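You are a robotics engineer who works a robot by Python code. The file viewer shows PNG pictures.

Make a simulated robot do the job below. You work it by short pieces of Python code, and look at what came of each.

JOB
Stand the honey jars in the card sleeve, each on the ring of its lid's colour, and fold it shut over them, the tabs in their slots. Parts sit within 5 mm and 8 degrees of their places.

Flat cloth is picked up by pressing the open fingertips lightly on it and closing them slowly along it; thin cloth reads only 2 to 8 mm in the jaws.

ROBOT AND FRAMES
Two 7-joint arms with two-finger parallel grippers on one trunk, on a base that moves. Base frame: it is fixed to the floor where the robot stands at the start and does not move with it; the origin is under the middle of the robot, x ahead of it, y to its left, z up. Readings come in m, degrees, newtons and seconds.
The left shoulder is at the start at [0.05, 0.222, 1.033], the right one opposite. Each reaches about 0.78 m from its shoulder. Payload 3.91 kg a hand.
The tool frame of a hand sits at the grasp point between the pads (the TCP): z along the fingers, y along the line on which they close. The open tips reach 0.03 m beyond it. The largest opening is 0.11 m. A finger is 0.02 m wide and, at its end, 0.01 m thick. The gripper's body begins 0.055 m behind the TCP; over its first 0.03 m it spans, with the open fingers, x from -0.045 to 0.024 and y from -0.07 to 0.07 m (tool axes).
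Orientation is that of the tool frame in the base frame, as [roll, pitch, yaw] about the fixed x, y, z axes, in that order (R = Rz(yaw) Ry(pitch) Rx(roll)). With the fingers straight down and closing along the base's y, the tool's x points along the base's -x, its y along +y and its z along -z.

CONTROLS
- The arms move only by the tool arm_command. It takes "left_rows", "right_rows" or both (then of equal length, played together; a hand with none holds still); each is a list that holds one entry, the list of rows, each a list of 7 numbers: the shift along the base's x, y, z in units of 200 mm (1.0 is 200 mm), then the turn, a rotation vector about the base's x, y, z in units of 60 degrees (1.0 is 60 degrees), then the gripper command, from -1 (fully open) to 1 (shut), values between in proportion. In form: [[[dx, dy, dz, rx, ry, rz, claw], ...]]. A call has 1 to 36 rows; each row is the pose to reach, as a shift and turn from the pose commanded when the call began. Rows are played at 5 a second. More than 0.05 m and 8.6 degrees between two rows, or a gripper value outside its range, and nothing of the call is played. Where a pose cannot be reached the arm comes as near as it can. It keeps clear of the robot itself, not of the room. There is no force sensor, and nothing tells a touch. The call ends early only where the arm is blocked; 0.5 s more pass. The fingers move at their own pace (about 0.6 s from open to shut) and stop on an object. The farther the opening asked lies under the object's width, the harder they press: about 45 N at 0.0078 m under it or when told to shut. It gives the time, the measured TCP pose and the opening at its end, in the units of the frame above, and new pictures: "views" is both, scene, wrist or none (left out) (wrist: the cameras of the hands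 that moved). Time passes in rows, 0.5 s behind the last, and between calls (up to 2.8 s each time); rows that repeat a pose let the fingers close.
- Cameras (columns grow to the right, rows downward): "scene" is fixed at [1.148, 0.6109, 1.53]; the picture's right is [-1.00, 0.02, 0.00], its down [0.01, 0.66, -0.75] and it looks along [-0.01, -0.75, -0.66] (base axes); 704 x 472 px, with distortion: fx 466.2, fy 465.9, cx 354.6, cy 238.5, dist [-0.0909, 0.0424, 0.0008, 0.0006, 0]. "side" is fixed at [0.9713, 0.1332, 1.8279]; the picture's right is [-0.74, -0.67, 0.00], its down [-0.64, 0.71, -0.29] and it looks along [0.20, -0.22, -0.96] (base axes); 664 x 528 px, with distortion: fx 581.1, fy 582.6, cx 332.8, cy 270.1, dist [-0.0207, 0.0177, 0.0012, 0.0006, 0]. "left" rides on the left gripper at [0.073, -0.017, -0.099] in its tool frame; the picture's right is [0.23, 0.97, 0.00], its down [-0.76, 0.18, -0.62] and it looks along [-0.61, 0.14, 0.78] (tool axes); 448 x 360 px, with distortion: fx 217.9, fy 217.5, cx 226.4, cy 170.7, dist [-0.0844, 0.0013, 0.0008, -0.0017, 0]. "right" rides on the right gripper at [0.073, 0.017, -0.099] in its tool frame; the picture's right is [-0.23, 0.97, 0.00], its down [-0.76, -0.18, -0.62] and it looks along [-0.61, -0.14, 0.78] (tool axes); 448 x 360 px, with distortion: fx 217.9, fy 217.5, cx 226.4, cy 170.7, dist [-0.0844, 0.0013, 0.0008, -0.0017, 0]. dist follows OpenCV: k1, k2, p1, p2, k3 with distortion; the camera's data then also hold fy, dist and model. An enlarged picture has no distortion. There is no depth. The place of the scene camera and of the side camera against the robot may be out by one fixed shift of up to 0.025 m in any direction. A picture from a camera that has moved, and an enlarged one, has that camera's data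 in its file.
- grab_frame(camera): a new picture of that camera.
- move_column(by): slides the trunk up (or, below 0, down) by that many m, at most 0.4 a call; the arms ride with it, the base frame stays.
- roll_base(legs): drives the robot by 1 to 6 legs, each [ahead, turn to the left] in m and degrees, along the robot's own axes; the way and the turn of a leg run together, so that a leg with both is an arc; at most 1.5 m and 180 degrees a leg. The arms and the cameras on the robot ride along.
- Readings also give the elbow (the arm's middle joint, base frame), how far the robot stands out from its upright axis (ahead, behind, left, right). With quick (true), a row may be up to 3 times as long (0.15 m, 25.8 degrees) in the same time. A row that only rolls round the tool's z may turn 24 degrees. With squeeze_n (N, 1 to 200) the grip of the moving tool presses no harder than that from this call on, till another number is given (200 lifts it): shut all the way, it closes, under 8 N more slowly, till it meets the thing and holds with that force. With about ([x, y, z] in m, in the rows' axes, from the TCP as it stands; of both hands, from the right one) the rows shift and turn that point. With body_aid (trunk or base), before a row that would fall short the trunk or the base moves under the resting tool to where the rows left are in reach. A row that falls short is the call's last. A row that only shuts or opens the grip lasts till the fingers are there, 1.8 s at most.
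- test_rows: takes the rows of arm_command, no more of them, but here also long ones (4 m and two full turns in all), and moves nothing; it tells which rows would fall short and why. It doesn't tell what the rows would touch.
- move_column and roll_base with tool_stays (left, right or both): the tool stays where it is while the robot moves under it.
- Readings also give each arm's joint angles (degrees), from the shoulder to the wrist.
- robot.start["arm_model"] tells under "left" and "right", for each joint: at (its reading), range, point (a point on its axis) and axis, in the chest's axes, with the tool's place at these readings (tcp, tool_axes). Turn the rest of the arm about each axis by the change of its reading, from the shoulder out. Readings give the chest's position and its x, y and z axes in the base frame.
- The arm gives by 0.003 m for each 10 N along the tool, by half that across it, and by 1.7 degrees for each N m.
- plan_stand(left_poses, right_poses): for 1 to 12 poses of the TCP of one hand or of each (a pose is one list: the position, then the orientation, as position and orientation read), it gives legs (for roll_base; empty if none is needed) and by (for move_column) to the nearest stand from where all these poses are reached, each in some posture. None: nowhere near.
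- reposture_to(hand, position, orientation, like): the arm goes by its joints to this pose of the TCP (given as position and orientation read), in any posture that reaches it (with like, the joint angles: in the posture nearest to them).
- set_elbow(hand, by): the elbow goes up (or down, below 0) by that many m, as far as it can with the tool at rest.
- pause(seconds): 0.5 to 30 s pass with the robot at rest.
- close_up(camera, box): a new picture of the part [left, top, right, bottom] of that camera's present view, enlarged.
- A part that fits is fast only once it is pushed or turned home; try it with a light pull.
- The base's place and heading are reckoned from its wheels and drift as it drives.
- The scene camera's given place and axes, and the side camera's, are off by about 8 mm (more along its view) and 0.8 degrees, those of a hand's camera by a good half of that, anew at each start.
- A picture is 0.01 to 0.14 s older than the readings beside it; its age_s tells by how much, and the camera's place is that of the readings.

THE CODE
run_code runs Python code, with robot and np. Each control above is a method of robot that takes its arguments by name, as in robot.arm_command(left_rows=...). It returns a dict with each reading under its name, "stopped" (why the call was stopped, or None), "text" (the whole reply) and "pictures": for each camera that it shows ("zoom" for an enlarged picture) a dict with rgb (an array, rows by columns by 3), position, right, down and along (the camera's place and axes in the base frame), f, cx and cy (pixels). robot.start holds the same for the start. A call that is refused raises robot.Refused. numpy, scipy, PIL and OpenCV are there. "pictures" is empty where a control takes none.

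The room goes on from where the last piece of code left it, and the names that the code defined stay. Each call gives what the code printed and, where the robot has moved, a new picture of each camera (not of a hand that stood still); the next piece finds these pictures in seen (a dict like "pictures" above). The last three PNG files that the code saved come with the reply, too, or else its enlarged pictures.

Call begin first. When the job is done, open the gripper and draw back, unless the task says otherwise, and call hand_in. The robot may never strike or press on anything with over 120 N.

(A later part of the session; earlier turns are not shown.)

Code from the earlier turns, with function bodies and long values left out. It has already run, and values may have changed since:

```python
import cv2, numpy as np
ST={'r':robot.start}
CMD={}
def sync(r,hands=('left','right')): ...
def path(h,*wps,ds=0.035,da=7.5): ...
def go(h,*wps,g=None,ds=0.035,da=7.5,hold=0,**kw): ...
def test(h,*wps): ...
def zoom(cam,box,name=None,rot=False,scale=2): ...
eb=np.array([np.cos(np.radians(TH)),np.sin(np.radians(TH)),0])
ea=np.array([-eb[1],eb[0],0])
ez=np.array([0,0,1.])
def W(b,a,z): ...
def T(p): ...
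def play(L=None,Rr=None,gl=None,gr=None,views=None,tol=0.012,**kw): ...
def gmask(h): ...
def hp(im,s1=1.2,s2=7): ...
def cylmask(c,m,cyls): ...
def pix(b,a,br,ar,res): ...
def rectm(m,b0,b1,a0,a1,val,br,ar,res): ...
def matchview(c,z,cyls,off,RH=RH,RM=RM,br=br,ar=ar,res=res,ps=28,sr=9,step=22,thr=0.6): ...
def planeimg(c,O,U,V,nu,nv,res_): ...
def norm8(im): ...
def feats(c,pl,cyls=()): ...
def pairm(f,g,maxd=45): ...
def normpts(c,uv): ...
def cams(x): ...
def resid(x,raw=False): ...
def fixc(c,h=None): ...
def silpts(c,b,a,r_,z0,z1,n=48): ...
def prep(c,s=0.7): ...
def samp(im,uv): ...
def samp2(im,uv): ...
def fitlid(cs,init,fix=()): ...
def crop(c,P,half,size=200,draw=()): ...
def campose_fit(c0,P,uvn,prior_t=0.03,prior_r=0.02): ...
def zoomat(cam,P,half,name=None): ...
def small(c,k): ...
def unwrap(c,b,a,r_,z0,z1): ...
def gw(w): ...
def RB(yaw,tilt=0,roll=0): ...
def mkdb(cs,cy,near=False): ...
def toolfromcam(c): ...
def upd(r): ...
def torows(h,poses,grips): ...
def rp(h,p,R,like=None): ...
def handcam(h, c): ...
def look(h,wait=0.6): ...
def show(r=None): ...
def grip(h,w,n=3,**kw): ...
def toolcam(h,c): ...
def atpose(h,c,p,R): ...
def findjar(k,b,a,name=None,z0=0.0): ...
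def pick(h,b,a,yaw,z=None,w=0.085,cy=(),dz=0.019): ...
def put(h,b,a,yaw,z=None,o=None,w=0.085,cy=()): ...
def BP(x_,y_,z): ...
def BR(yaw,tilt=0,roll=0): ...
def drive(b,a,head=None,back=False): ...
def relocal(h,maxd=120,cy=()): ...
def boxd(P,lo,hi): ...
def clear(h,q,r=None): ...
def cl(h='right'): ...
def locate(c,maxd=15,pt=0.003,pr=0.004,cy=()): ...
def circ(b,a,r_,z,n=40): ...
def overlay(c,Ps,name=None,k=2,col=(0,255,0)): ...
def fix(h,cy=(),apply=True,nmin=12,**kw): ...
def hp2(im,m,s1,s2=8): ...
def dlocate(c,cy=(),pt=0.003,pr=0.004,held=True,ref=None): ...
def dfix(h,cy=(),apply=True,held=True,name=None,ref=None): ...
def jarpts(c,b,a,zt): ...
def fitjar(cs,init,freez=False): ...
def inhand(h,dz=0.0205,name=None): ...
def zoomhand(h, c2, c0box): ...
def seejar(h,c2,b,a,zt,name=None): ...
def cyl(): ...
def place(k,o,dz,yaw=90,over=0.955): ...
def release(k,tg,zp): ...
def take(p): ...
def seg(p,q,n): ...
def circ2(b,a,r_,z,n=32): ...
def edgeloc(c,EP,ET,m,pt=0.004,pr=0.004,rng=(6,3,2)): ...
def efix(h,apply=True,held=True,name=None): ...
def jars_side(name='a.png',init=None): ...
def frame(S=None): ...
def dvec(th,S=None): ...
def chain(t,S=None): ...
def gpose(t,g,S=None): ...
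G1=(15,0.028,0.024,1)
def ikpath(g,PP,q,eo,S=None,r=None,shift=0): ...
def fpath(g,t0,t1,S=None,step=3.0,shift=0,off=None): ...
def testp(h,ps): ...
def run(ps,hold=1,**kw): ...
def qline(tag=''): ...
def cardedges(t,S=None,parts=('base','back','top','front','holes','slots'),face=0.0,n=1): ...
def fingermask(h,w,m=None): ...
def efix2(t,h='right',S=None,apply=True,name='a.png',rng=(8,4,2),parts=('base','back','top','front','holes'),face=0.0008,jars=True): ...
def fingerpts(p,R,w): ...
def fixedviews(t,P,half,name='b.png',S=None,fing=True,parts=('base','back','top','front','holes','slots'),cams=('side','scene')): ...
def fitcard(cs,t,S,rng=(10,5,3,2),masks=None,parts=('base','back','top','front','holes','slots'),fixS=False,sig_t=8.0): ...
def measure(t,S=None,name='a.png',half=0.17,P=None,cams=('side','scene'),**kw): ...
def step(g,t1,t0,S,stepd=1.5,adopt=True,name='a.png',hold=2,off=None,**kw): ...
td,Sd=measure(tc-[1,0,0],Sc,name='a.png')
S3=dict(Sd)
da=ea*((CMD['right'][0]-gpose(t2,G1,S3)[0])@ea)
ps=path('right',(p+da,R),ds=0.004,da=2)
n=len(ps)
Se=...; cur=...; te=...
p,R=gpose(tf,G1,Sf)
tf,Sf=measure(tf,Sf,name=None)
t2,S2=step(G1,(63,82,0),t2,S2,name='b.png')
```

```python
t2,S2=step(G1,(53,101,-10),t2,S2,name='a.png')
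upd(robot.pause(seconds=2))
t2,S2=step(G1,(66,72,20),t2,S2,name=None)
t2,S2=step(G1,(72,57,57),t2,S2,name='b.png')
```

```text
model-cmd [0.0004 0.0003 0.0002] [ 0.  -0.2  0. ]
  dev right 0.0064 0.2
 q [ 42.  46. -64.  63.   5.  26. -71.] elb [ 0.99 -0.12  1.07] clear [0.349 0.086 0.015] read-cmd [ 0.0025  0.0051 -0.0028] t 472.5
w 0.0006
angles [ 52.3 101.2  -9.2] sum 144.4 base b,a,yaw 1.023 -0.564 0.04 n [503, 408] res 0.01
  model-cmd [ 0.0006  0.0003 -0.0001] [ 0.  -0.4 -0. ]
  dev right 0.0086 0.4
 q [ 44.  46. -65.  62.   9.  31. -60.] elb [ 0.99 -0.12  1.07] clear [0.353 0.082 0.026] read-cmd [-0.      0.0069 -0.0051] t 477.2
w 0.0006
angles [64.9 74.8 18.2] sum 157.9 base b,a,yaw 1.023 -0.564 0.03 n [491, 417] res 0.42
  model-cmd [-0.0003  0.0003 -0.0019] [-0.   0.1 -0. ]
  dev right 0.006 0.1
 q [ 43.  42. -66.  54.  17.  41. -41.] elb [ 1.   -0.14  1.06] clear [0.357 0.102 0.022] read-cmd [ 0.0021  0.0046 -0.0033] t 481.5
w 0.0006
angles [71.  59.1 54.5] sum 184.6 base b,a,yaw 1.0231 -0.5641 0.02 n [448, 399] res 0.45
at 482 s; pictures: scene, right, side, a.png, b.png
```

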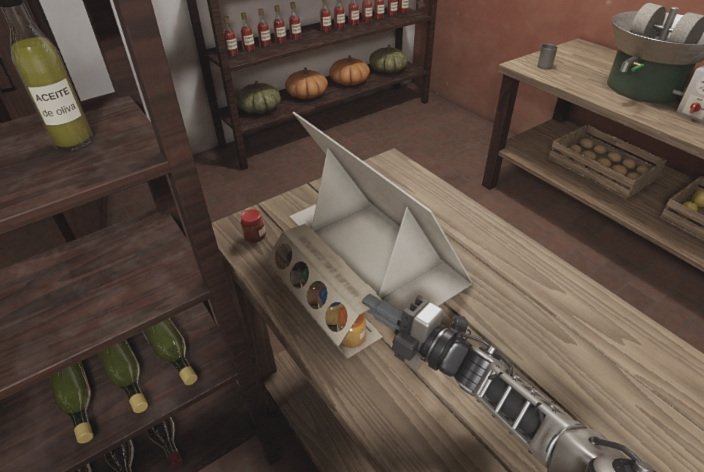

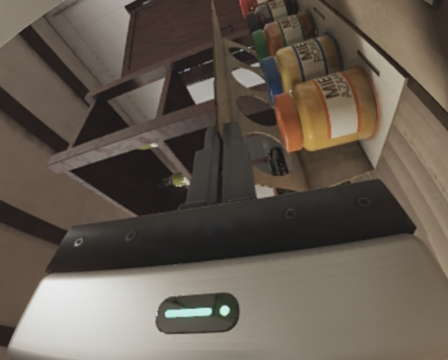

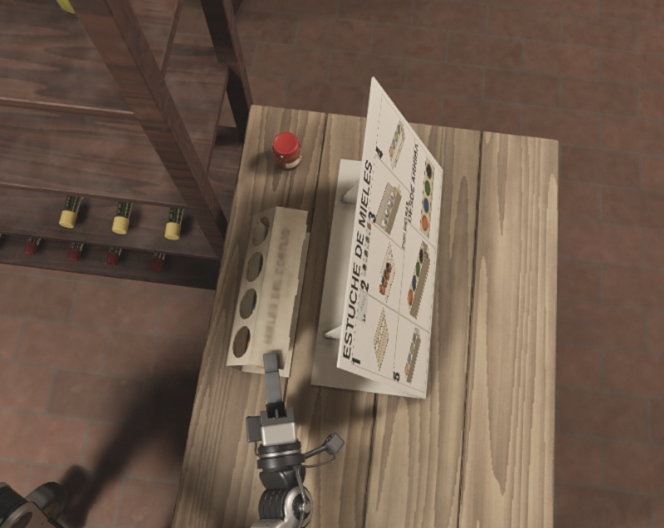

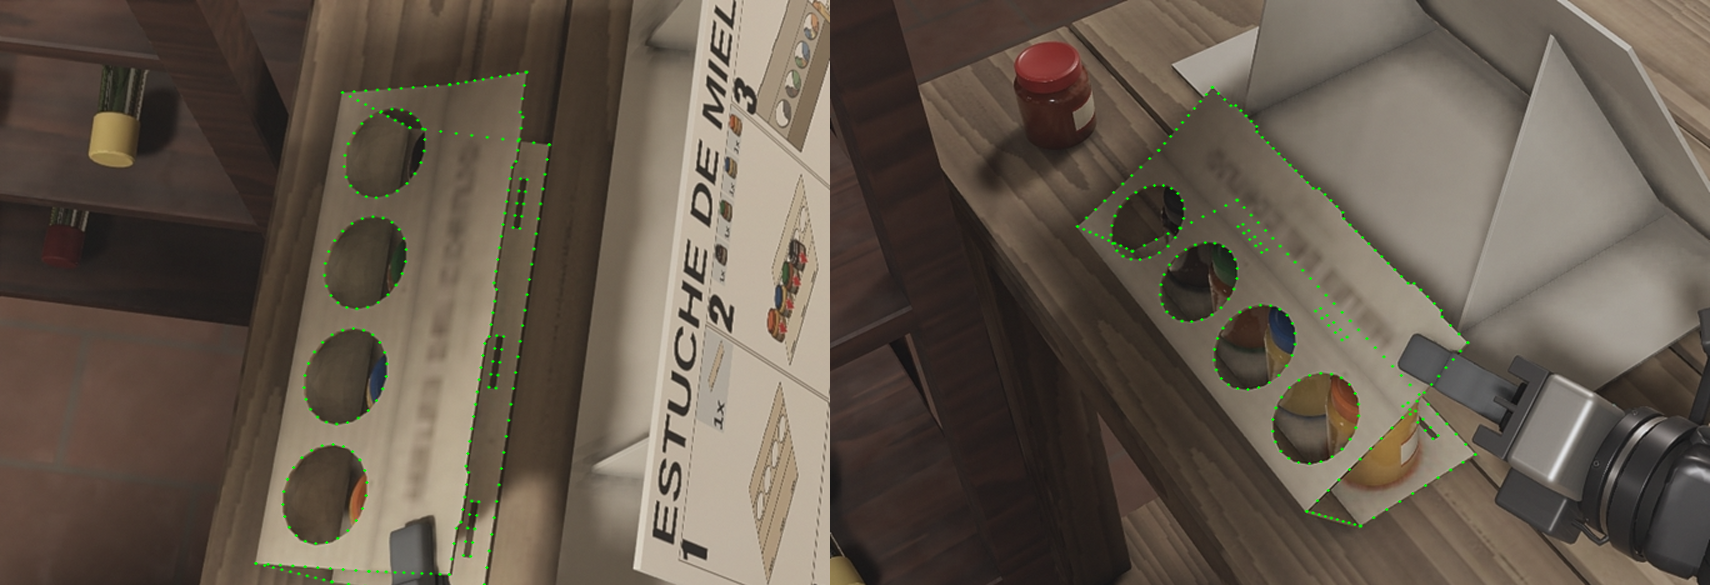

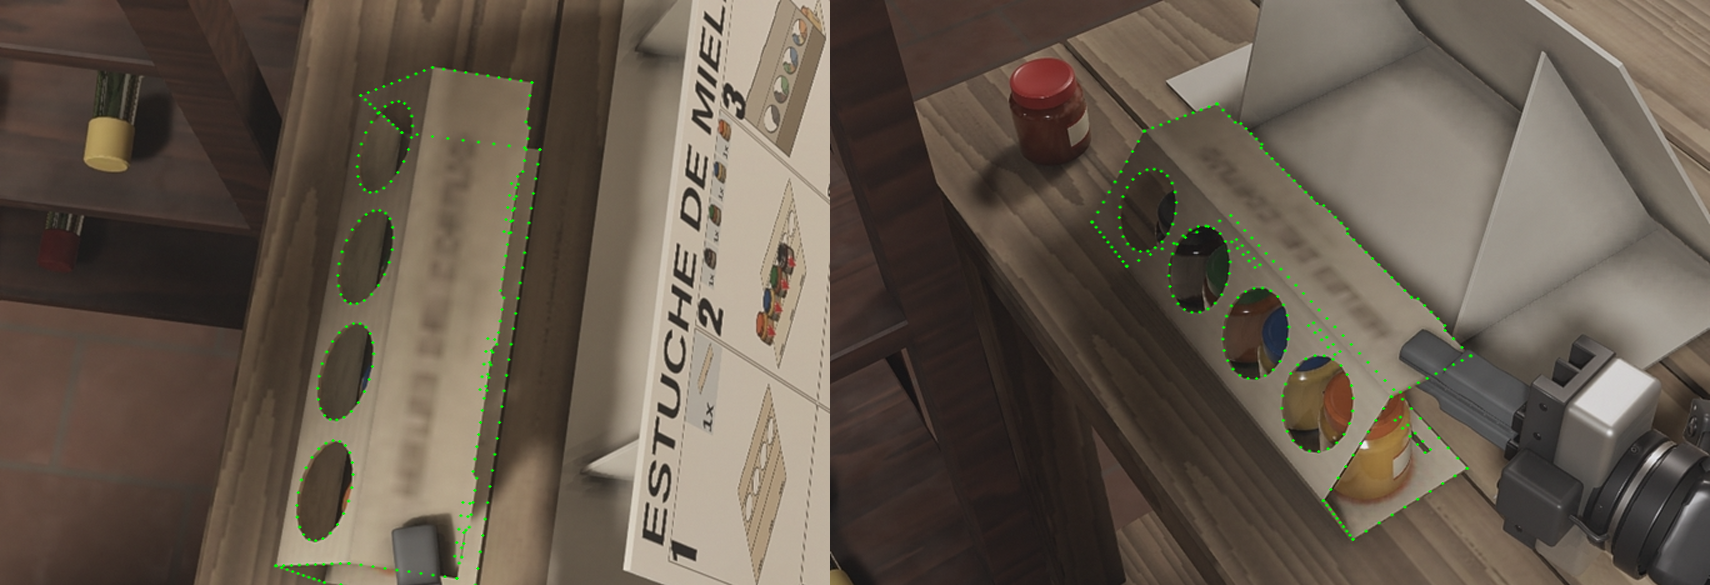

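```python
t2,S2=step(G1,(71,66,36),t2,S2,name=None)
grip('right',0.012,n=3,tol=0.016);ta,Sa=measure(t2,S2,name=None)
grip('right',0.028,n=3,tol=0.016);tb,Sb=measure(ta,Sa,name='a.png')
for t in(t2,ta,tb): print(T(gpose(t,G1,S2)[0]))
zoom('right',[170,70,290,190],'b.png',scale=1.5)
```

```text
model-cmd [-0.      0.0002 -0.0003] [-0.   1.4 -0. ]
  dev right 0.0067 0.1
 q [ 44.  43. -66.  55.  12.  38. -49.] elb [ 1.   -0.13  1.06] clear [0.359 0.088 0.026] read-cmd [ 0.0008  0.0063 -0.0023] t 483.6
w 0.0006
angles [71.9 64.4 36.3] sum 172.5 base b,a,yaw 1.0231 -0.5641 0.02 n [422, 430] res 0.44
  dev right 0.0067 0.1
width 0.0116
angles [70.7 65.3 30.4] sum 166.4 base b,a,yaw 1.0231 -0.5641 0.04 n [424, 422] res 0.43
  dev right 0.0067 0.1
width 0.0278
angles [70.7 65.4 30.4] sum 166.5 base b,a,yaw 1.023 -0.5641 0.06 n [433, 420] res 0.42
[ 0.9555 -0.5621  0.9282]
[ 0.9574 -0.5621  0.9317]
[ 0.9573 -0.5621  0.9316]
at 486 s; pictures: scene, right, side, a.png, b.png
```

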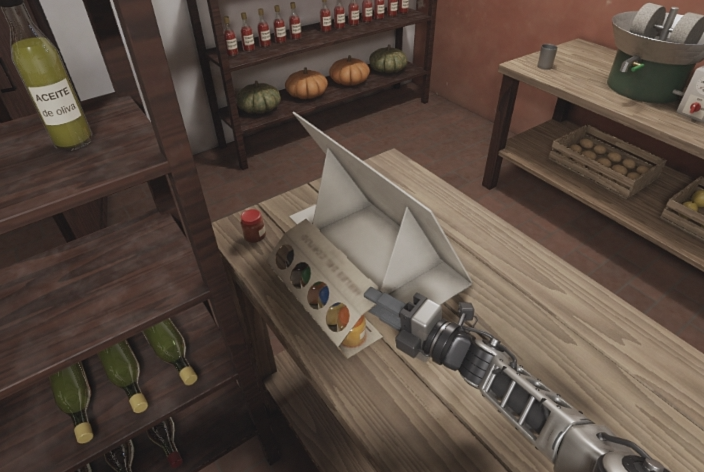

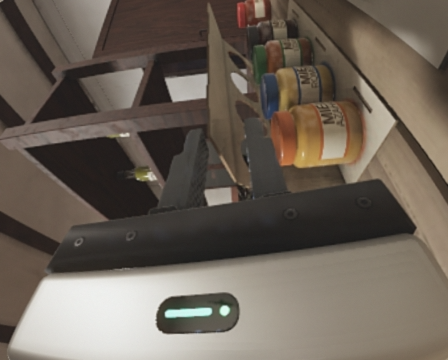

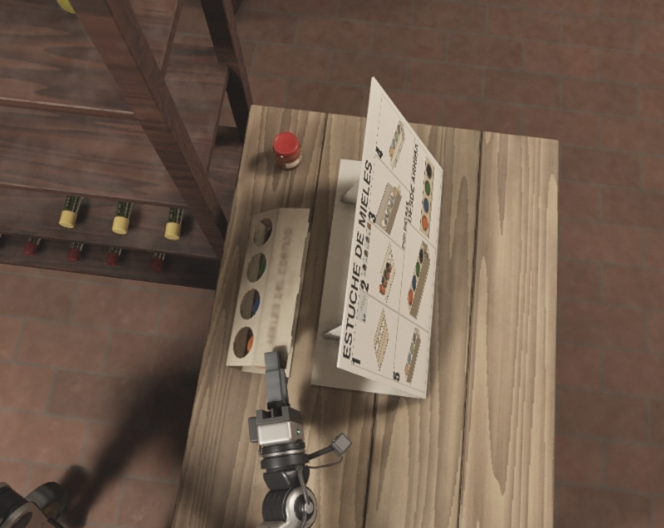

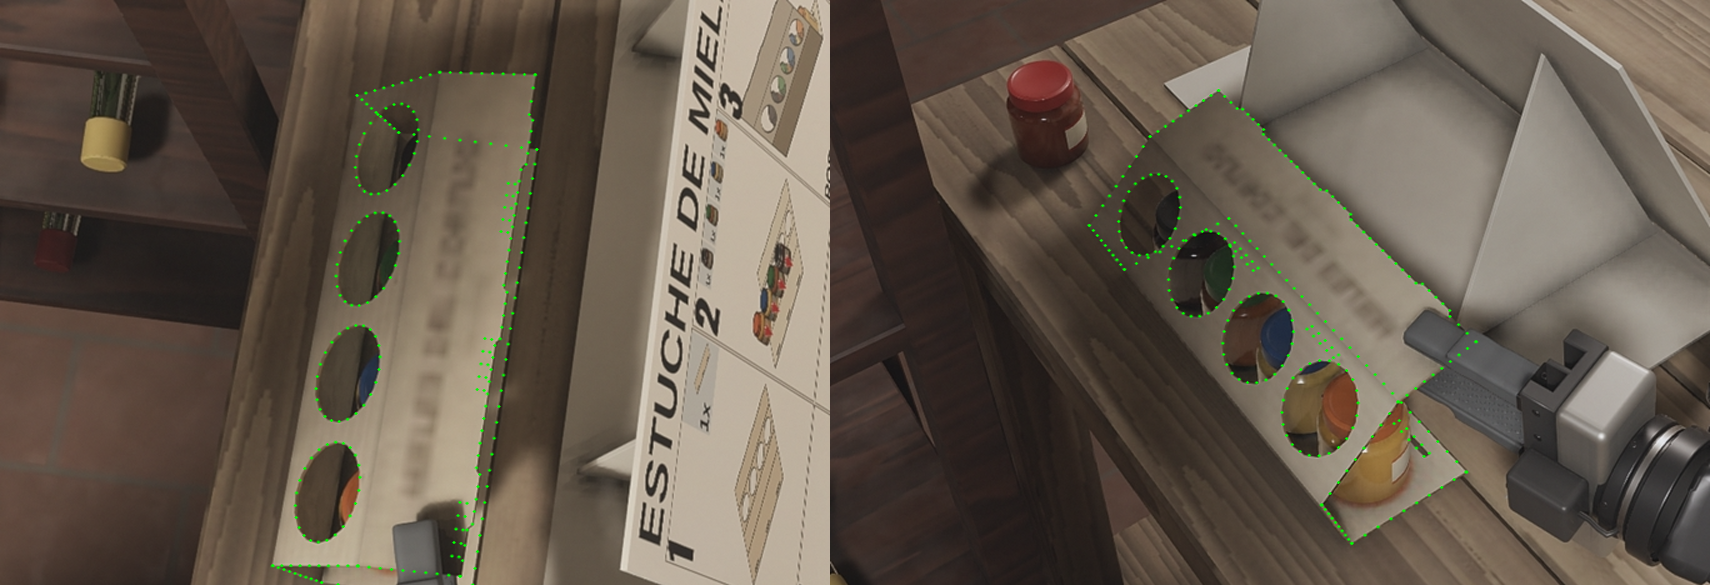

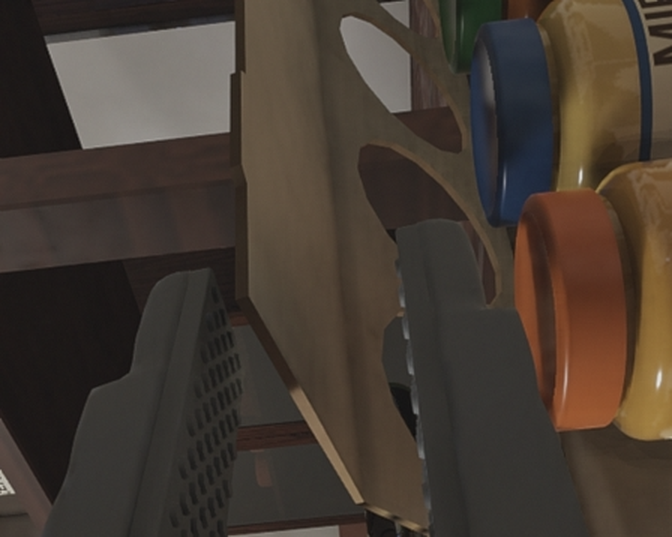

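```python
TF,SF=tb.copy(),dict(Sb)
p,R=CMD['right'];go('right',(p+0.05*ea,None),ds=0.006,tol=0.016);go('right',(p+0.09*ea+0.09*ez+0.04*eb,None),ds=0.02,tol=0.016);qline()
G2=(-27,0.028,0.016,-1)
P2=[tuple(TF),(76,62,55),(82,62,80),(88,70,90),(90,82,90),(90,87,92),(90,90,90)]
for q0 in([49,52,-91,92,-65,-60,-163],[49,52,-91,92,115,60,17]):
  for eo in [(-0.25,-0.05,-0.14),(-0.2,-0.1,0.05)]:
    print(q0,eo);ikpath(G2,P2,q0,eo,SF)
```

```text
dev right 0.0063 0.2
  dev right 0.0056 0.3
 q [ 29.  68. -53.  98.  25.  21. -58.] elb [ 0.97 -0.01  1.12] clear [0.436 0.164 0.114] read-cmd [ 0.0008  0.0054 -0.0013] t 489.5
[49, 52, -91, 92, -65, -60, -163] (-0.25, -0.05, -0.14)
  (np.float64(70.6717649032604), np.float64(65.38673192606204), np.float64(30.442943738421828)) [  48.   40.  -88.   76.  -61.  -56. -148.] 0.0001 0.0 [ 1.   -0.15  1.06] [0.321 0.152 0.016]
  (76, 62, 55) [  49.   44.  -84.   82.  -45.  -47. -138.] 0.0001 0.0 [ 0.99 -0.14  1.07] [0.321 0.129 0.021]
  (82, 62, 80) [  49.   47.  -78.   84.  -26.  -31. -128.] 0.0 0.0 [ 0.98 -0.13  1.08] [0.321 0.12  0.019]
  (88, 70, 90) [  50.   48.  -77.   78.  -11.  -15. -119.] 0.0 0.0 [ 0.98 -0.12  1.09] [0.322 0.103 0.022]
  (90, 82, 90) [  52.   47.  -81.   71.  -14.   -4. -102.] 0.0001 0.0 [ 0.98 -0.13  1.09] [0.324 0.104 0.021]
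  (90, 87, 92) [ 47.  46. -73.  68. -78.   4. -36.] 0.0 0.0 [ 0.99 -0.13  1.08] [0.325 0.102 0.023]
  (90, 90, 90) [ 47.  45. -73.  67. -64.   4. -50.] 0.0 0.0 [ 0.99 -0.13  1.07] [0.325 0.103 0.021]
[49, 52, -91, 92, -65, -60, -163] (-0.2, -0.1, 0.05)
  (np.float64(70.6717649032604), np.float64(65.38673192606204), np.float64(30.442943738421828)) [  76.   30. -138.   76.  -36.  -75. -130.] 0.0003 0.1 [ 1.01 -0.23  1.15] [0.321 0.152 0.016]
  (76, 62, 55) [  82.   33. -139.   82.  -28.  -64. -110.] 0.0002 0.1 [ 0.99 -0.23  1.17] [0.321 0.129 0.021]
  (82, 62, 80) [  87.   37. -140.   84.  -27.  -46.  -83.] 0.0001 0.0 [ 0.98 -0.21  1.19] [0.321 0.12  0.02 ]
  (88, 70, 90) [  87.   39. -140.   78.  -41.  -31.  -49.] 0.0001 0.0 [ 0.98 -0.2   1.19] [0.322 0.103 0.022]
  (90, 82, 90) [  84.   38. -140.   71.  -62.  -26.  -17.] 0.0002 0.0 [ 0.98 -0.2   1.18] [0.324 0.104 0.021]
  (90, 87, 92) [  83.   38. -140.   68.  -74.  -25.    1.] 0.0002 0.0 [ 0.98 -0.2   1.18] [0.325 0.102 0.023]
  (90, 90, 90) [  82.   38. -139.   67.  -76.  -25.    4.] 0.0002 0.0 [ 0.98 -0.21  1.17] [0.325 0.103 0.021]
[49, 52, -91, 92, 115, 60, 17] (-0.25, -0.05, -0.14)
  (np.float64(70.6717649032604), np.float64(65.38673192606204), np.float64(30.442943738421828)) [ 46.  40. -84.  76. 117.  54.  31.] 0.0001 0.0 [ 1.01 -0.15  1.06] [0.321 0.152 0.016]
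  (76, 62, 55) [ 46.  43. -80.  82. 134.  45.  40.] 0.0001 0.0 [ 1.   -0.13  1.06] [0.321 0.129 0.021]
  (82, 62, 80) [ 48.  47. -77.  84. 154.  31.  52.] 0.0001 0.1 [ 0.98 -0.12  1.08] [0.321 0.12  0.019]
  (88, 70, 90) [ 57.  49. -88.  78. 158.  17.  78.] 0.0001 0.1 [ 0.97 -0.13  1.11] [0.322 0.104 0.022]
  (90, 82, 90) [ 57.  48. -89.  71. 137.   6. 112.] 0.0002 0.1 [ 0.98 -0.14  1.1 ] [0.325 0.104 0.02 ]
  (90, 87, 92) [ 50.  46. -77.  68. 117.  -2. 131.] 0.0001 0.1 [ 0.98 -0.13  1.08] [0.325 0.102 0.023]
  (90, 90, 90) [ 47.  45. -73.  67. 116.  -4. 130.] 0.0 0.0 [ 0.99 -0.13  1.07] [0.325 0.103 0.02 ]
[49, 52, -91, 92, 115, 60, 17] (-0.2, -0.1, 0.05)
  (np.float64(70.6717649032604), np.float64(65.38673192606204), np.float64(30.442943738421828)) [  74.   32. -134.   76.  142.   74.   48.] 0.0003 0.1 [ 1.   -0.22  1.14] [0.321 0.152 0.016]
  (76, 62, 55) [  80.   35. -135.   82.  150.   63.   68.] 0.0002 0.1 [ 0.99 -0.22  1.17] [0.321 0.129 0.021]
  (82, 62, 80) [  86.   38. -138.   84.  153.   46.   96.] 0.0001 0.0 [ 0.98 -0.21  1.19] [0.321 0.12  0.02 ]
  (88, 70, 90) [  86.   40. -138.   78.  139.   30.  129.] 0.0001 0.0 [ 0.98 -0.2   1.19] [0.322 0.103 0.022]
  (90, 82, 90) [  81.   40. -134.   71.  118.   23.  159.] 0.0002 0.1 [ 0.97 -0.19  1.17] [0.324 0.104 0.021]
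  (90, 87, 92) [  73.   44. -120.   69.  102.   16.  171.] 0.0009 0.5 [ 0.97 -0.17  1.15] [0.325 0.104 0.023]
  (90, 90, 90) [  70.   45. -114.   68.   99.   13.  171.] 0.0014 0.8 [ 0.97 -0.17  1.14] [0.324 0.105 0.021]
at 490 s; pictures: scene, right, side
```

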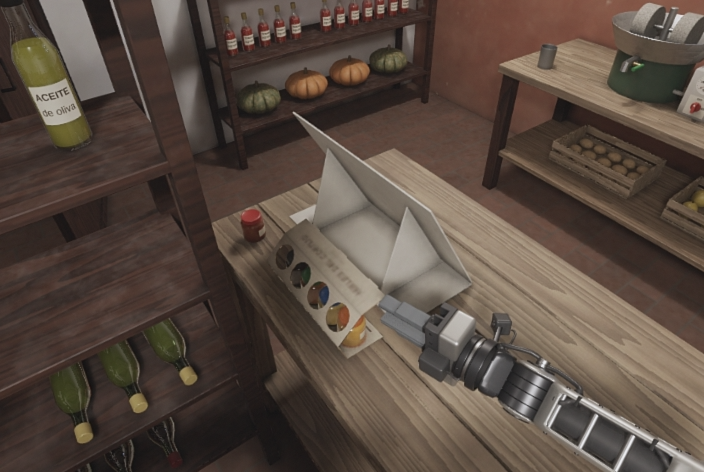

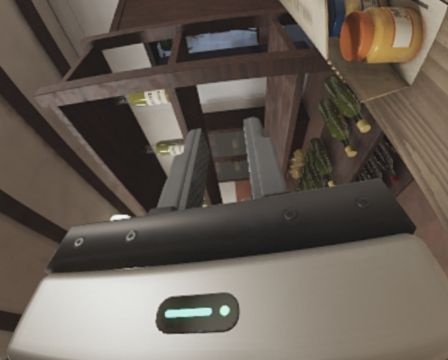

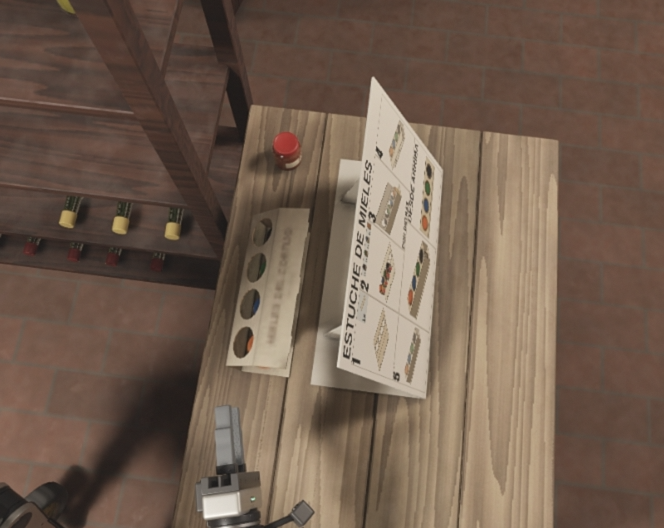

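```python
p,R=gpose(TF,G2,SF);Rm=gpose((90,0,0),G1,SF)[1]
wps=[(W(1.0,-0.47,1.03),Rm),(p+0.07*ea+0.07*ez,R)]
print(test('right',*wps))
go('right',*wps,da=6,hold=1,g=gw(0.024),tol=0.016);qline()
r=upd(robot.set_elbow(hand='right',by=0.07));print(r['stopped']);qline()
```

```text
every row is in reach
  dev right 0.0059 0.4
 q [  39.   58.  -75.  104.  -57.  -56. -162.] elb [ 0.97 -0.06  1.09] clear [0.396 0.182 0.085] read-cmd [ 0.0011  0.0048 -0.0032] t 496.4
None
 q [  70.   56. -116.  104.  -49.  -70. -150.] elb [ 0.95 -0.11  1.15] clear [0.396 0.181 0.084] read-cmd [ 0.0006  0.0048 -0.0029] t 497.8
at 498 s; pictures: scene, right, side
```

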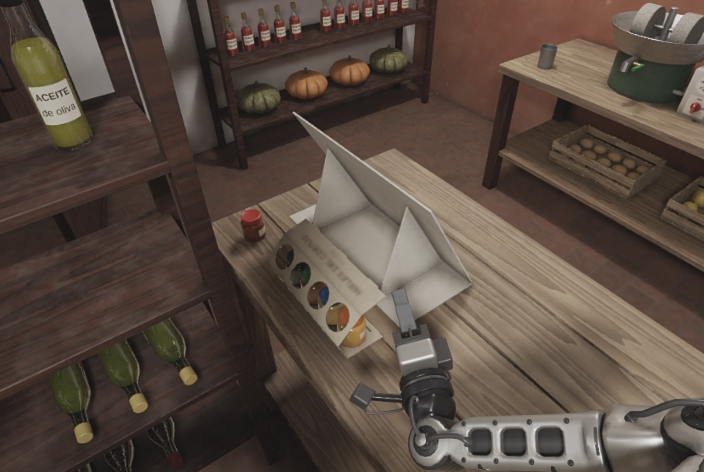

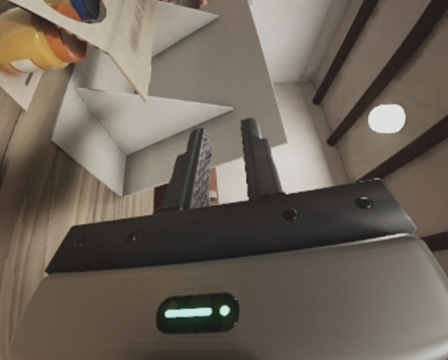

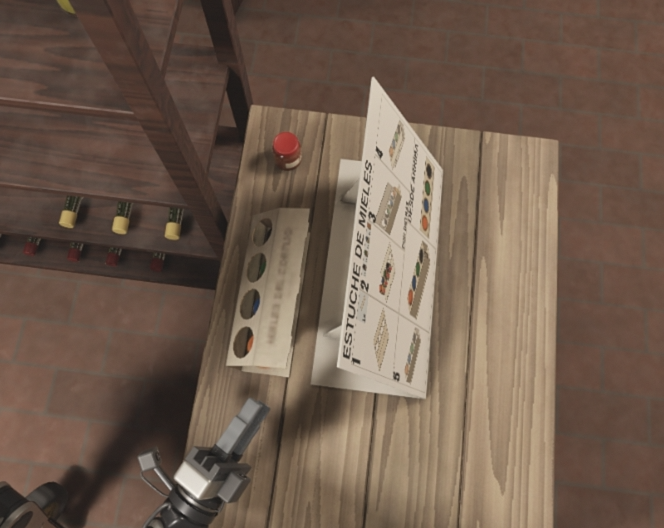

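```python
SL=dict(SF);DBC=[]
p,R=gpose(TF,G2,SF)
go('right',(p+0.05*ea+0.008*ez,R),ds=0.012,hold=1,tol=0.016);qline()
c2=efix2(TF,S=SF,apply=False,name='a.png',face=0)
cur=tuple(TF)
for t in [(82,62,80),(88,70,90),(90,90,90)]:
    ps=fpath(G2,cur,t,SF,shift=0.05,step=3,off=0.008*ez);tt=testp('right',ps)
    if 'every row' not in tt: print(t,tt);break
    run(ps);cur=t;qline(str(t));c2=fix('right',apply=False)
overlay(c2,[cardedges(TF,SF)[0]],'b.png')
```

```text
dev right 0.0075 0.2
 q [  64.   47. -116.   90.  -52.  -72. -142.] elb [ 0.97 -0.15  1.12] clear [0.377 0.183 0.023] read-cmd [ 0.0019  0.007  -0.0021] t 499.5
efix 155 0.2 true-cmd [0.0009 0.004  0.0004] rot [ 0.04  0.07 -0.07] true-read [-0.0008 -0.0027  0.0021]
  dev right 0.007 0.1
(82, 62, 80) q [  65.   56. -106.   96.  -32.  -41. -108.] elb [ 0.96 -0.11  1.14] clear [0.373 0.146 0.025] read-cmd [ 0.0014  0.0065 -0.0021] t 504.4
no fix
  dev right 0.0065 0.3
(88, 70, 90) q [ 61.  58. -99.  90. -32. -22. -88.] elb [ 0.96 -0.09  1.14] clear [0.375 0.132 0.027] read-cmd [ 0.0018  0.0057 -0.0026] t 507.1
no fix
  dev right 0.0071 0.2
(90, 90, 90) q [ 43.  56. -75.  81. -43.  -1. -69.] elb [ 0.97 -0.08  1.1 ] clear [0.379 0.137 0.025] read-cmd [ 0.0027  0.0055 -0.0035] t 509.7
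no fix
at 510 s; pictures: scene, right, side, a.png, b.png
```

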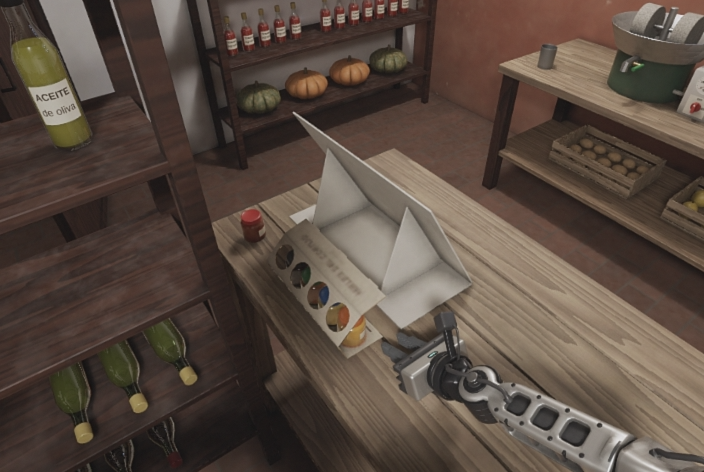

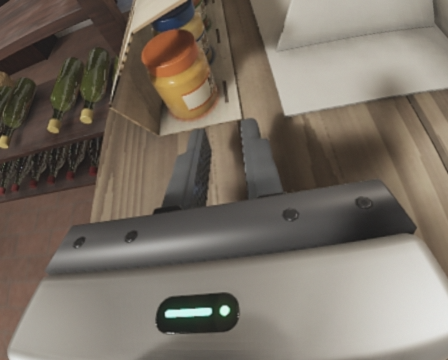

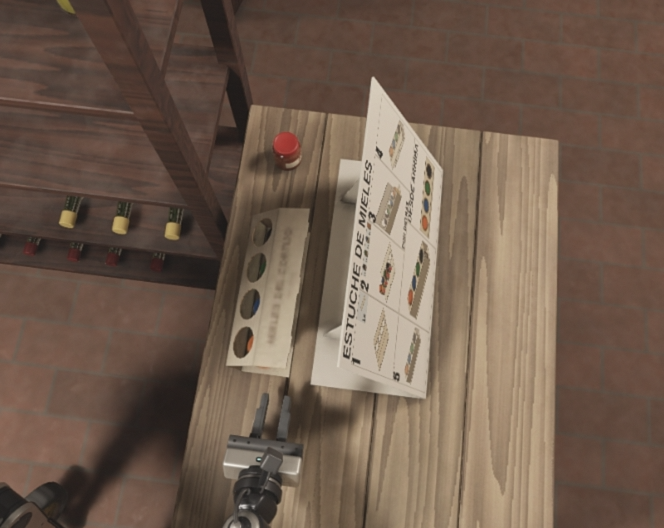

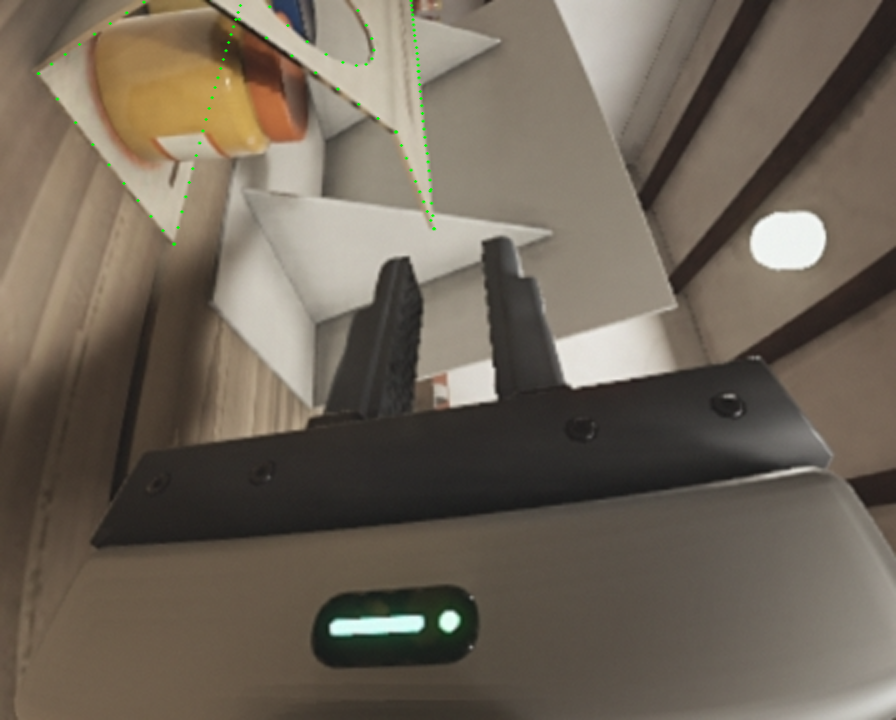

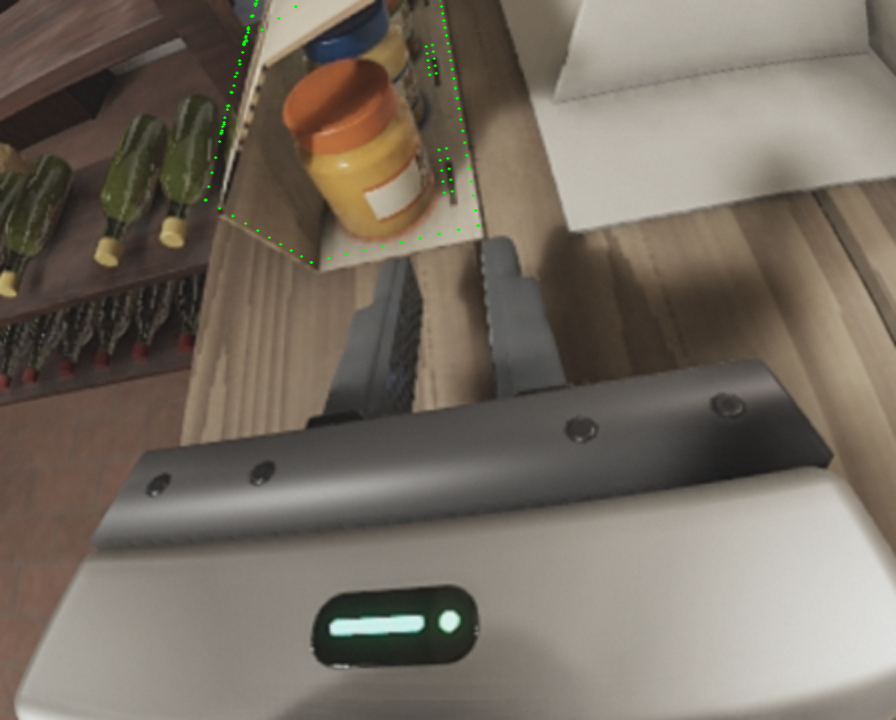

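```python
c0=CMD['right']
r=upd(robot.move_column(by=-0.10,tool_stays='right'));print(r['stopped']);sync(r,['left']);qline();show()
c2=efix2(TF,S=SF,apply=False,name='a.png',face=0,parts=('base','back','top','front','slots'))
```

```text
None
 q [  84.   65. -114.   96.  -23.   -7.  -70.] elb [ 0.94 -0.08  1.1 ] clear [0.38  0.136 0.027] read-cmd [ 0.0004  0.0065 -0.0021] t 512.4
t 512.4 base(b,a) [ 1.462  -0.1164] head -115.6 chest z 1.123 out [0.602, 0.293, 0.549, 0.55]
left [ 1.7796 -0.4882  1.003 ] [-180.     0.1  124.1] w 0.1095 q [113.9, 117.7, -89.3, 130.8, -83.9, 113.7, -106.1] elb [ 1.935 -0.274  1.077]
right [ 0.9548 -0.4997  0.869 ] [180.  -63.  -89.9] w 0.0238 q [83.6, 64.7, -114.2, 95.8, -23.2, -7.4, -69.5] elb [ 0.941 -0.081  1.098]
efix 133 0.18 true-cmd [-0.0002  0.0047  0.0036] rot [ 0.15 -0.09  0.02] true-read [-0.0007 -0.0015  0.006 ]
at 513 s; pictures: scene, left, side, a.png
```

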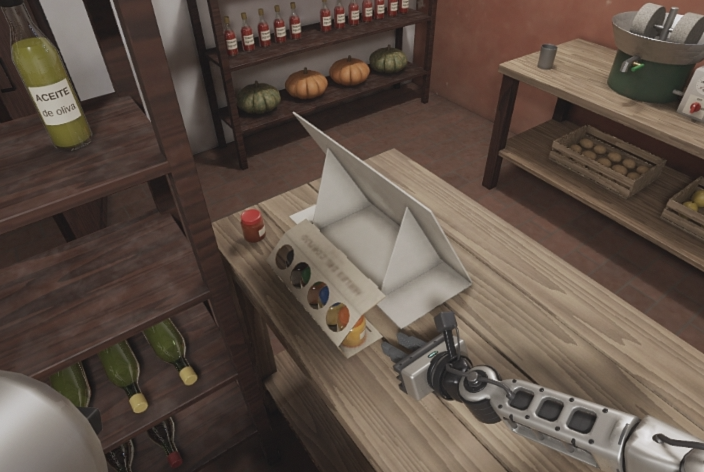

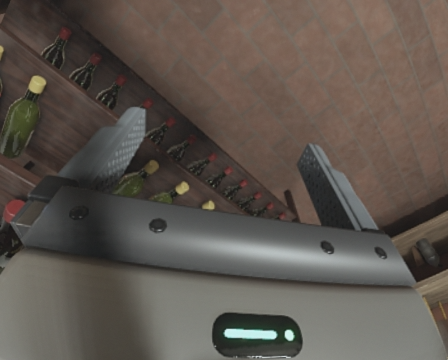

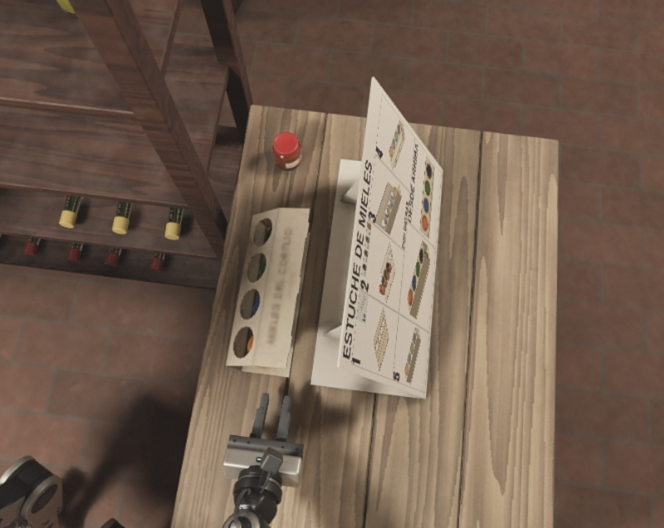

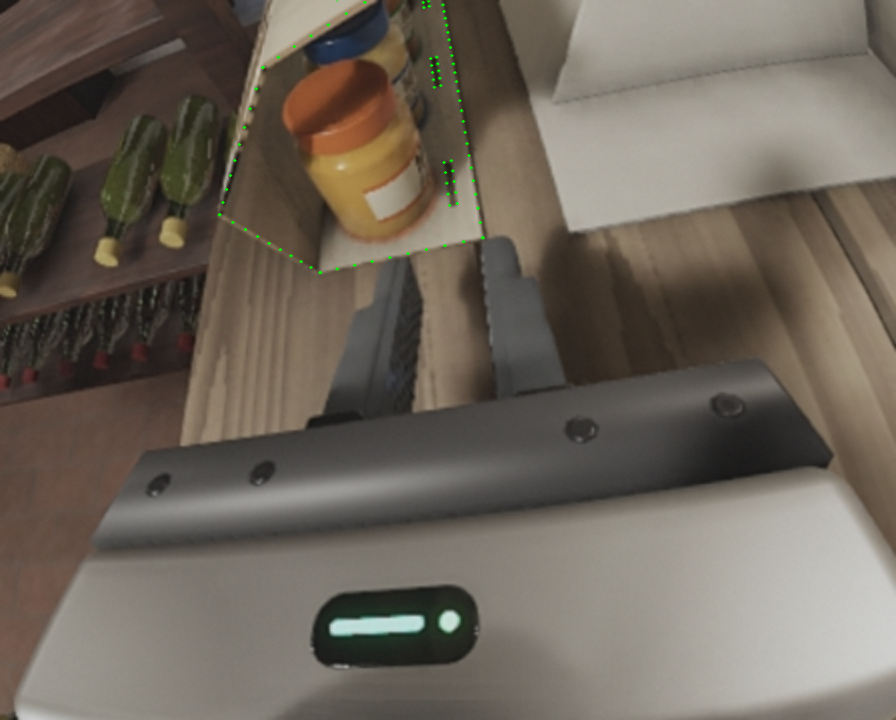

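```python
r=upd(robot.set_elbow(hand='right',by=-0.10));qline()
cur=(90,90,90)
for t in [(88,70,90),(82,62,80),tuple(TF),(82,62,80),(88,70,90),(90,82,90),(90,90,90)]:
    ps=fpath(G2,cur,t,SF,shift=0.05,step=3,off=0.008*ez);tt=testp('right',ps)
    if 'every row' not in tt: print(t,tt);break
    run(ps);cur=t;qline(str(np.round(t)))
c2=efix2(TF,S=SF,apply=False,name='a.png',face=0,parts=('base','back','top','front','slots'))
```

```text
q [  38.   62.  -54.   96.   60.  -18. -172.] elb [ 0.96 -0.05  1.01] clear [0.38  0.136 0.027] read-cmd [ 0.0011  0.0065 -0.0013] t 515.4
  dev right 0.007 0.3
[88 70 90] q [  38.   63.  -52.  104.   24.  -27. -157.] elb [ 0.96 -0.05  1.01] clear [0.378 0.134 0.028] read-cmd [ 0.0013  0.0064 -0.0026] t 517.2
  dev right 0.0071 0.2
[82 62 80] q [  36.   61.  -53.  110.   -1.  -38. -157.] elb [ 0.97 -0.05  1.  ] clear [0.376 0.148 0.026] read-cmd [ 0.0022  0.0065 -0.0019] t 519.1
  dev right 0.006 0.3
[71. 65. 30.] q [  37.   57.  -66.  107.  -50.  -51. -171.] elb [ 0.97 -0.07  0.98] clear [0.378 0.183 0.023] read-cmd [ 0.0024  0.0053 -0.0016] t 523.5
  dev right 0.0066 0.3
[82 62 80] q [  40.   62.  -58.  109.   -3.  -38. -153.] elb [ 0.96 -0.05  1.01] clear [0.377 0.147 0.025] read-cmd [ 0.0004  0.0059 -0.003 ] t 527.9
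  dev right 0.007 0.2
[88 70 90] q [  44.   65.  -61.  104.   20.  -26. -149.] elb [ 0.96 -0.05  1.03] clear [0.379 0.134 0.028] read-cmd [ 0.0021  0.0061 -0.0028] t 529.9
  dev right 0.0057 0.1
[90 82 90] q [  48.   65.  -67.   99.   37.  -17. -151.] elb [ 0.95 -0.05  1.03] clear [0.379 0.133 0.028] read-cmd [ 0.0016  0.0052 -0.0018] t 531.2
  dev right 0.0083 0.4
[90 90 90] q [  53.   66.  -74.   96.   49.  -11. -154.] elb [ 0.95 -0.05  1.04] clear [0.382 0.137 0.027] read-cmd [ 0.0017  0.0076 -0.0029] t 532.1
efix 132 0.16 true-cmd [-0.0003  0.0054  0.0036] rot [ 0.04 -0.02 -0.08] true-read [-0.0023 -0.0023  0.0063]
at 533 s; pictures: scene, side, a.png
```

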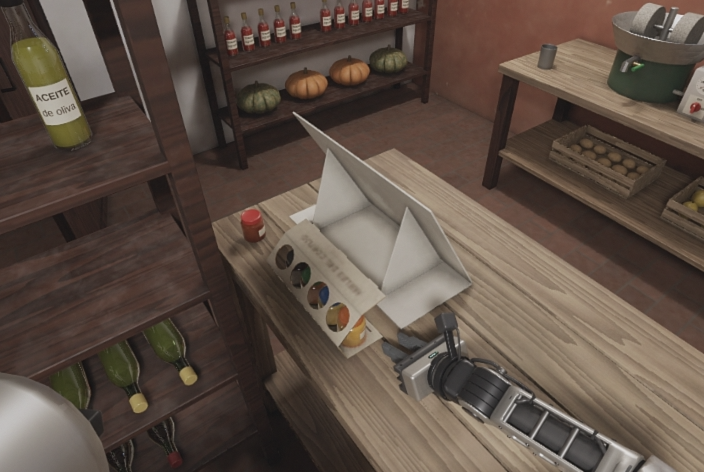

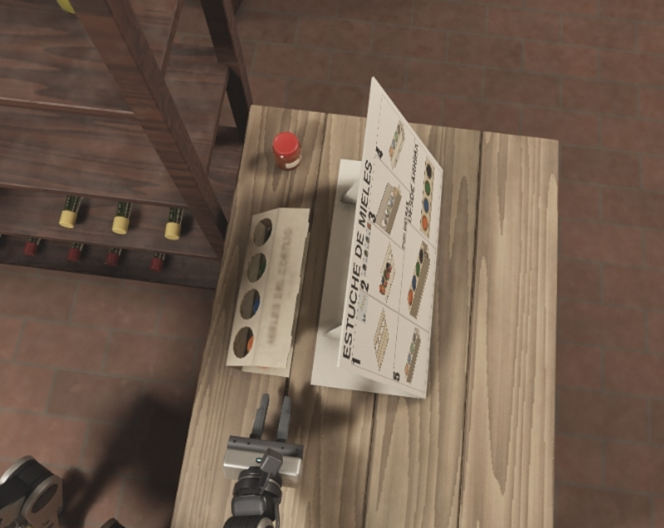

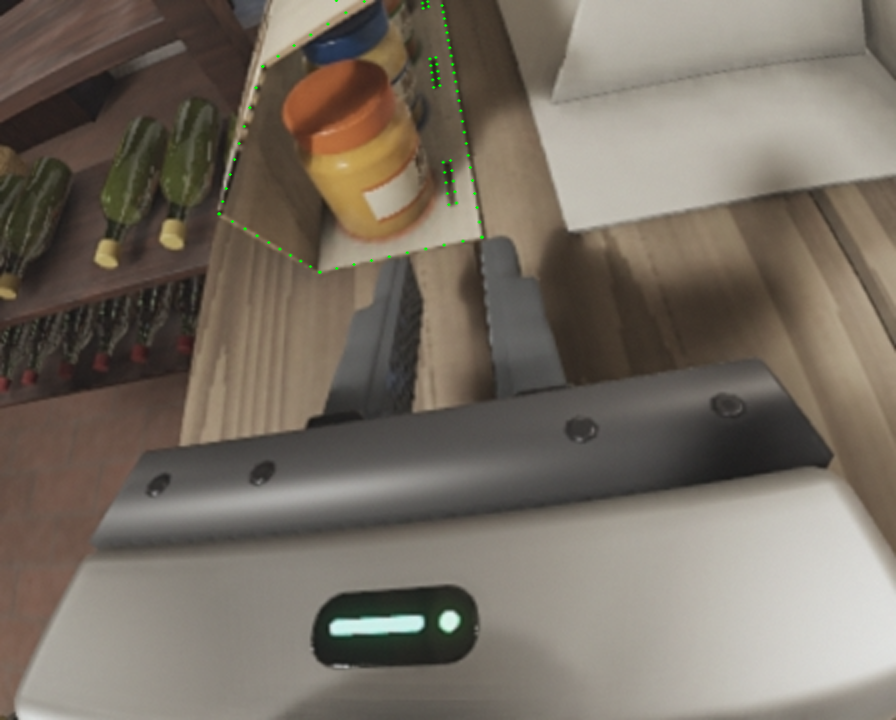

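```python
cur=(90,90,90)
for t in [(88,70,90),(82,62,80)]:
    run(fpath(G2,cur,t,SF,shift=0.05,step=4,off=0.008*ez));cur=t
r=upd(robot.set_elbow(hand='right',by=0.06));qline()
run(fpath(G2,cur,TF,SF,shift=0.05,step=4,off=0.008*ez));qline()
TF,SF=measure(TF,SF,name=None)
c2=efix2(TF,S=SF,name=None,face=0,parts=('base','back','top','front','holes','slots'))
p,R=gpose(TF,G2,SF)
go('right',(p+0.028*ea,R),ds=0.006,hold=2,tol=0.016);qline()
c2=efix2(TF,S=SF,name='a.png',face=0,rng=(5,3,2),parts=('base','back','top','front','holes','slots'))
```

```text
dev right 0.0062 0.1
  dev right 0.0064 0.3
 q [  70.   65.  -95.  109.  -10.  -39. -131.] elb [ 0.94 -0.07  1.07] clear [0.376 0.146 0.026] read-cmd [ 0.0019  0.0056 -0.0016] t 537.4
  dev right 0.0083 0.2
 q [  66.   58. -102.  107.  -46.  -63. -158.] elb [ 0.95 -0.1   1.05] clear [0.377 0.182 0.023] read-cmd [ 0.0022  0.0077 -0.0019] t 540.8
angles [70.8 65.3 30.4] sum 166.4 base b,a,yaw 1.0231 -0.5641 0.06 n [448, 452] res 0.43
efix 157 0.2 true-cmd [0.0018 0.0035 0.0002] rot [ 0.14 -0.12 -0.01] true-read [-0.0003 -0.0042  0.0018]
  dev right 0.004 0.4
 q [  68.   53. -104.  100.  -45.  -63. -156.] elb [ 0.95 -0.13  1.04] clear [0.35  0.17  0.013] read-cmd [ 0.0002  0.003  -0.0027] t 542.9
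efix 187 0.2 true-cmd [ 0.0003  0.0002 -0.    ] rot [-0.25  0.06  0.02] true-read [ 0.0001 -0.0028  0.0026]
at 544 s; pictures: scene, right, side, a.png
```

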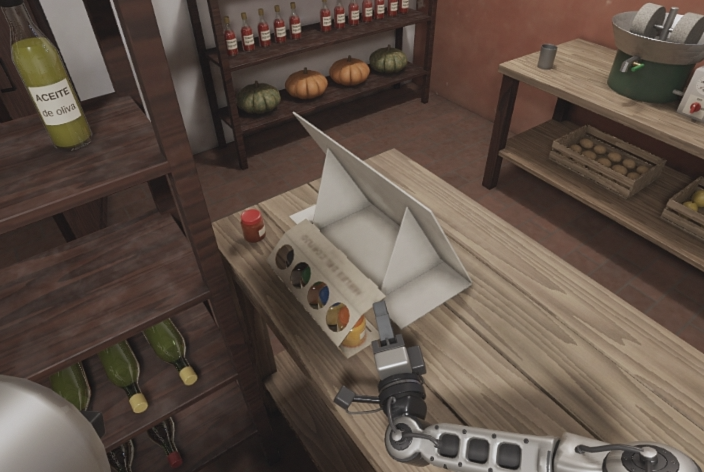

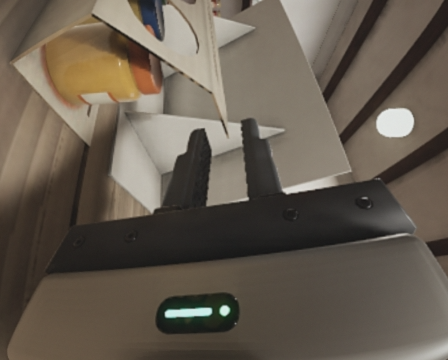

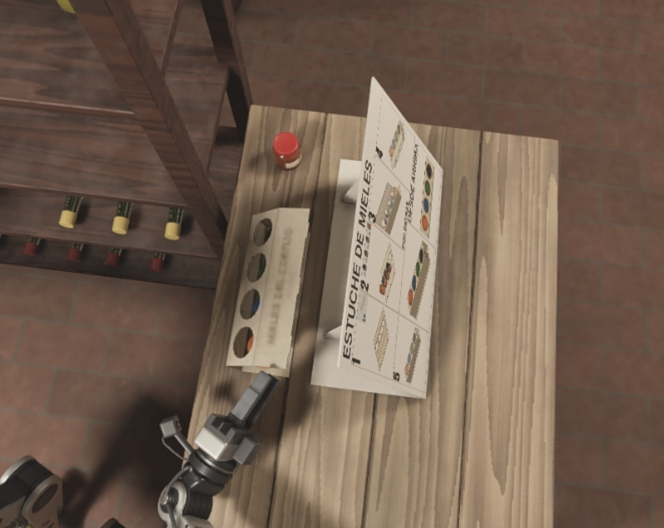

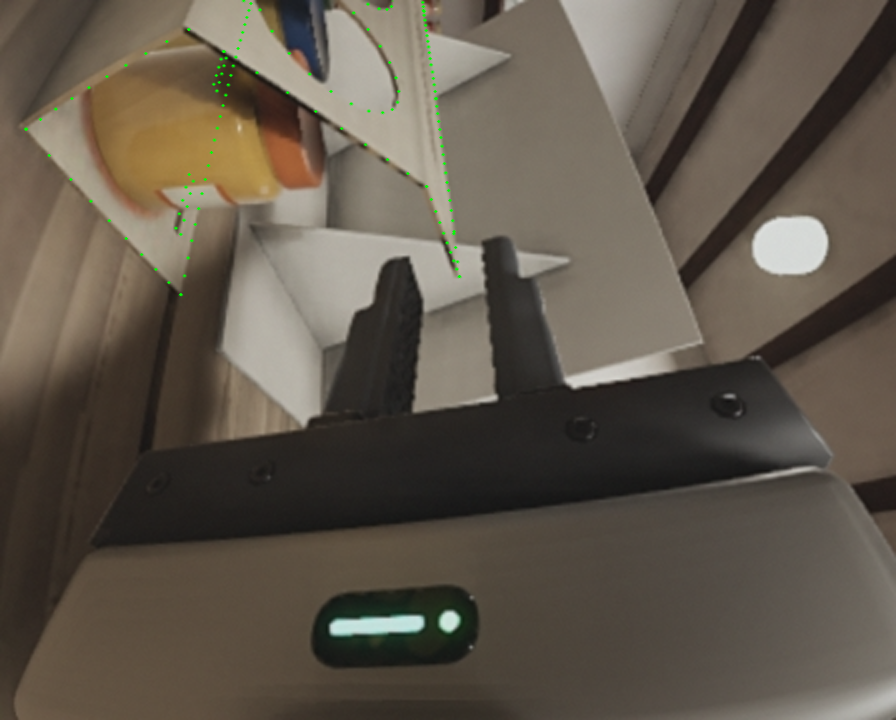

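```python
go('right',(p,R),ds=0.005,hold=2,g=gw(0.016),tol=0.016);qline()
c2=efix2(TF,S=SF,name=None,face=0,rng=(4,2),parts=('base','back','top','front','holes','slots'))
go('right',(p,R),hold=1,tol=0.016)
grip('right',0.007,n=2,tol=0.016)
grip('right',0,n=4,tol=0.016)
t2,S2=measure(TF,SF,name=None)
c2=efix2(t2,S=S2,apply=False,name='a.png',face=0,rng=(4,2),parts=('base','back','top','front','holes','slots'))
cs=fixedviews(t2,p,0.05,S=S2)
```

```text
dev right 0.0037 0.3
 q [  68.   49. -102.   95.  -43.  -60. -157.] elb [ 0.96 -0.15  1.04] clear [0.322 0.154 0.013] read-cmd [-0.0008  0.0031 -0.0019] t 545.2
efix 183 0.23 true-cmd [-0.0005  0.0007 -0.0002] rot [ 0.11 -0.24 -0.13] true-read [ 0.0003 -0.0024  0.0016]
  dev right 0.0044 0.3
  dev right 0.0042 0.3
width 0.0073
  dev right 0.0041 0.4
width 0.0009
angles [70.8 64.8 30.5] sum 166.1 base b,a,yaw 1.0231 -0.5641 0.08 n [435, 427] res 0.43
efix 187 0.24 true-cmd [ 0.      0.0002 -0.0001] rot [ 0.01  0.12 -0.16] true-read [-0.0001 -0.0025  0.0031]
at 549 s; pictures: scene, right, side, a.png, b.png
```

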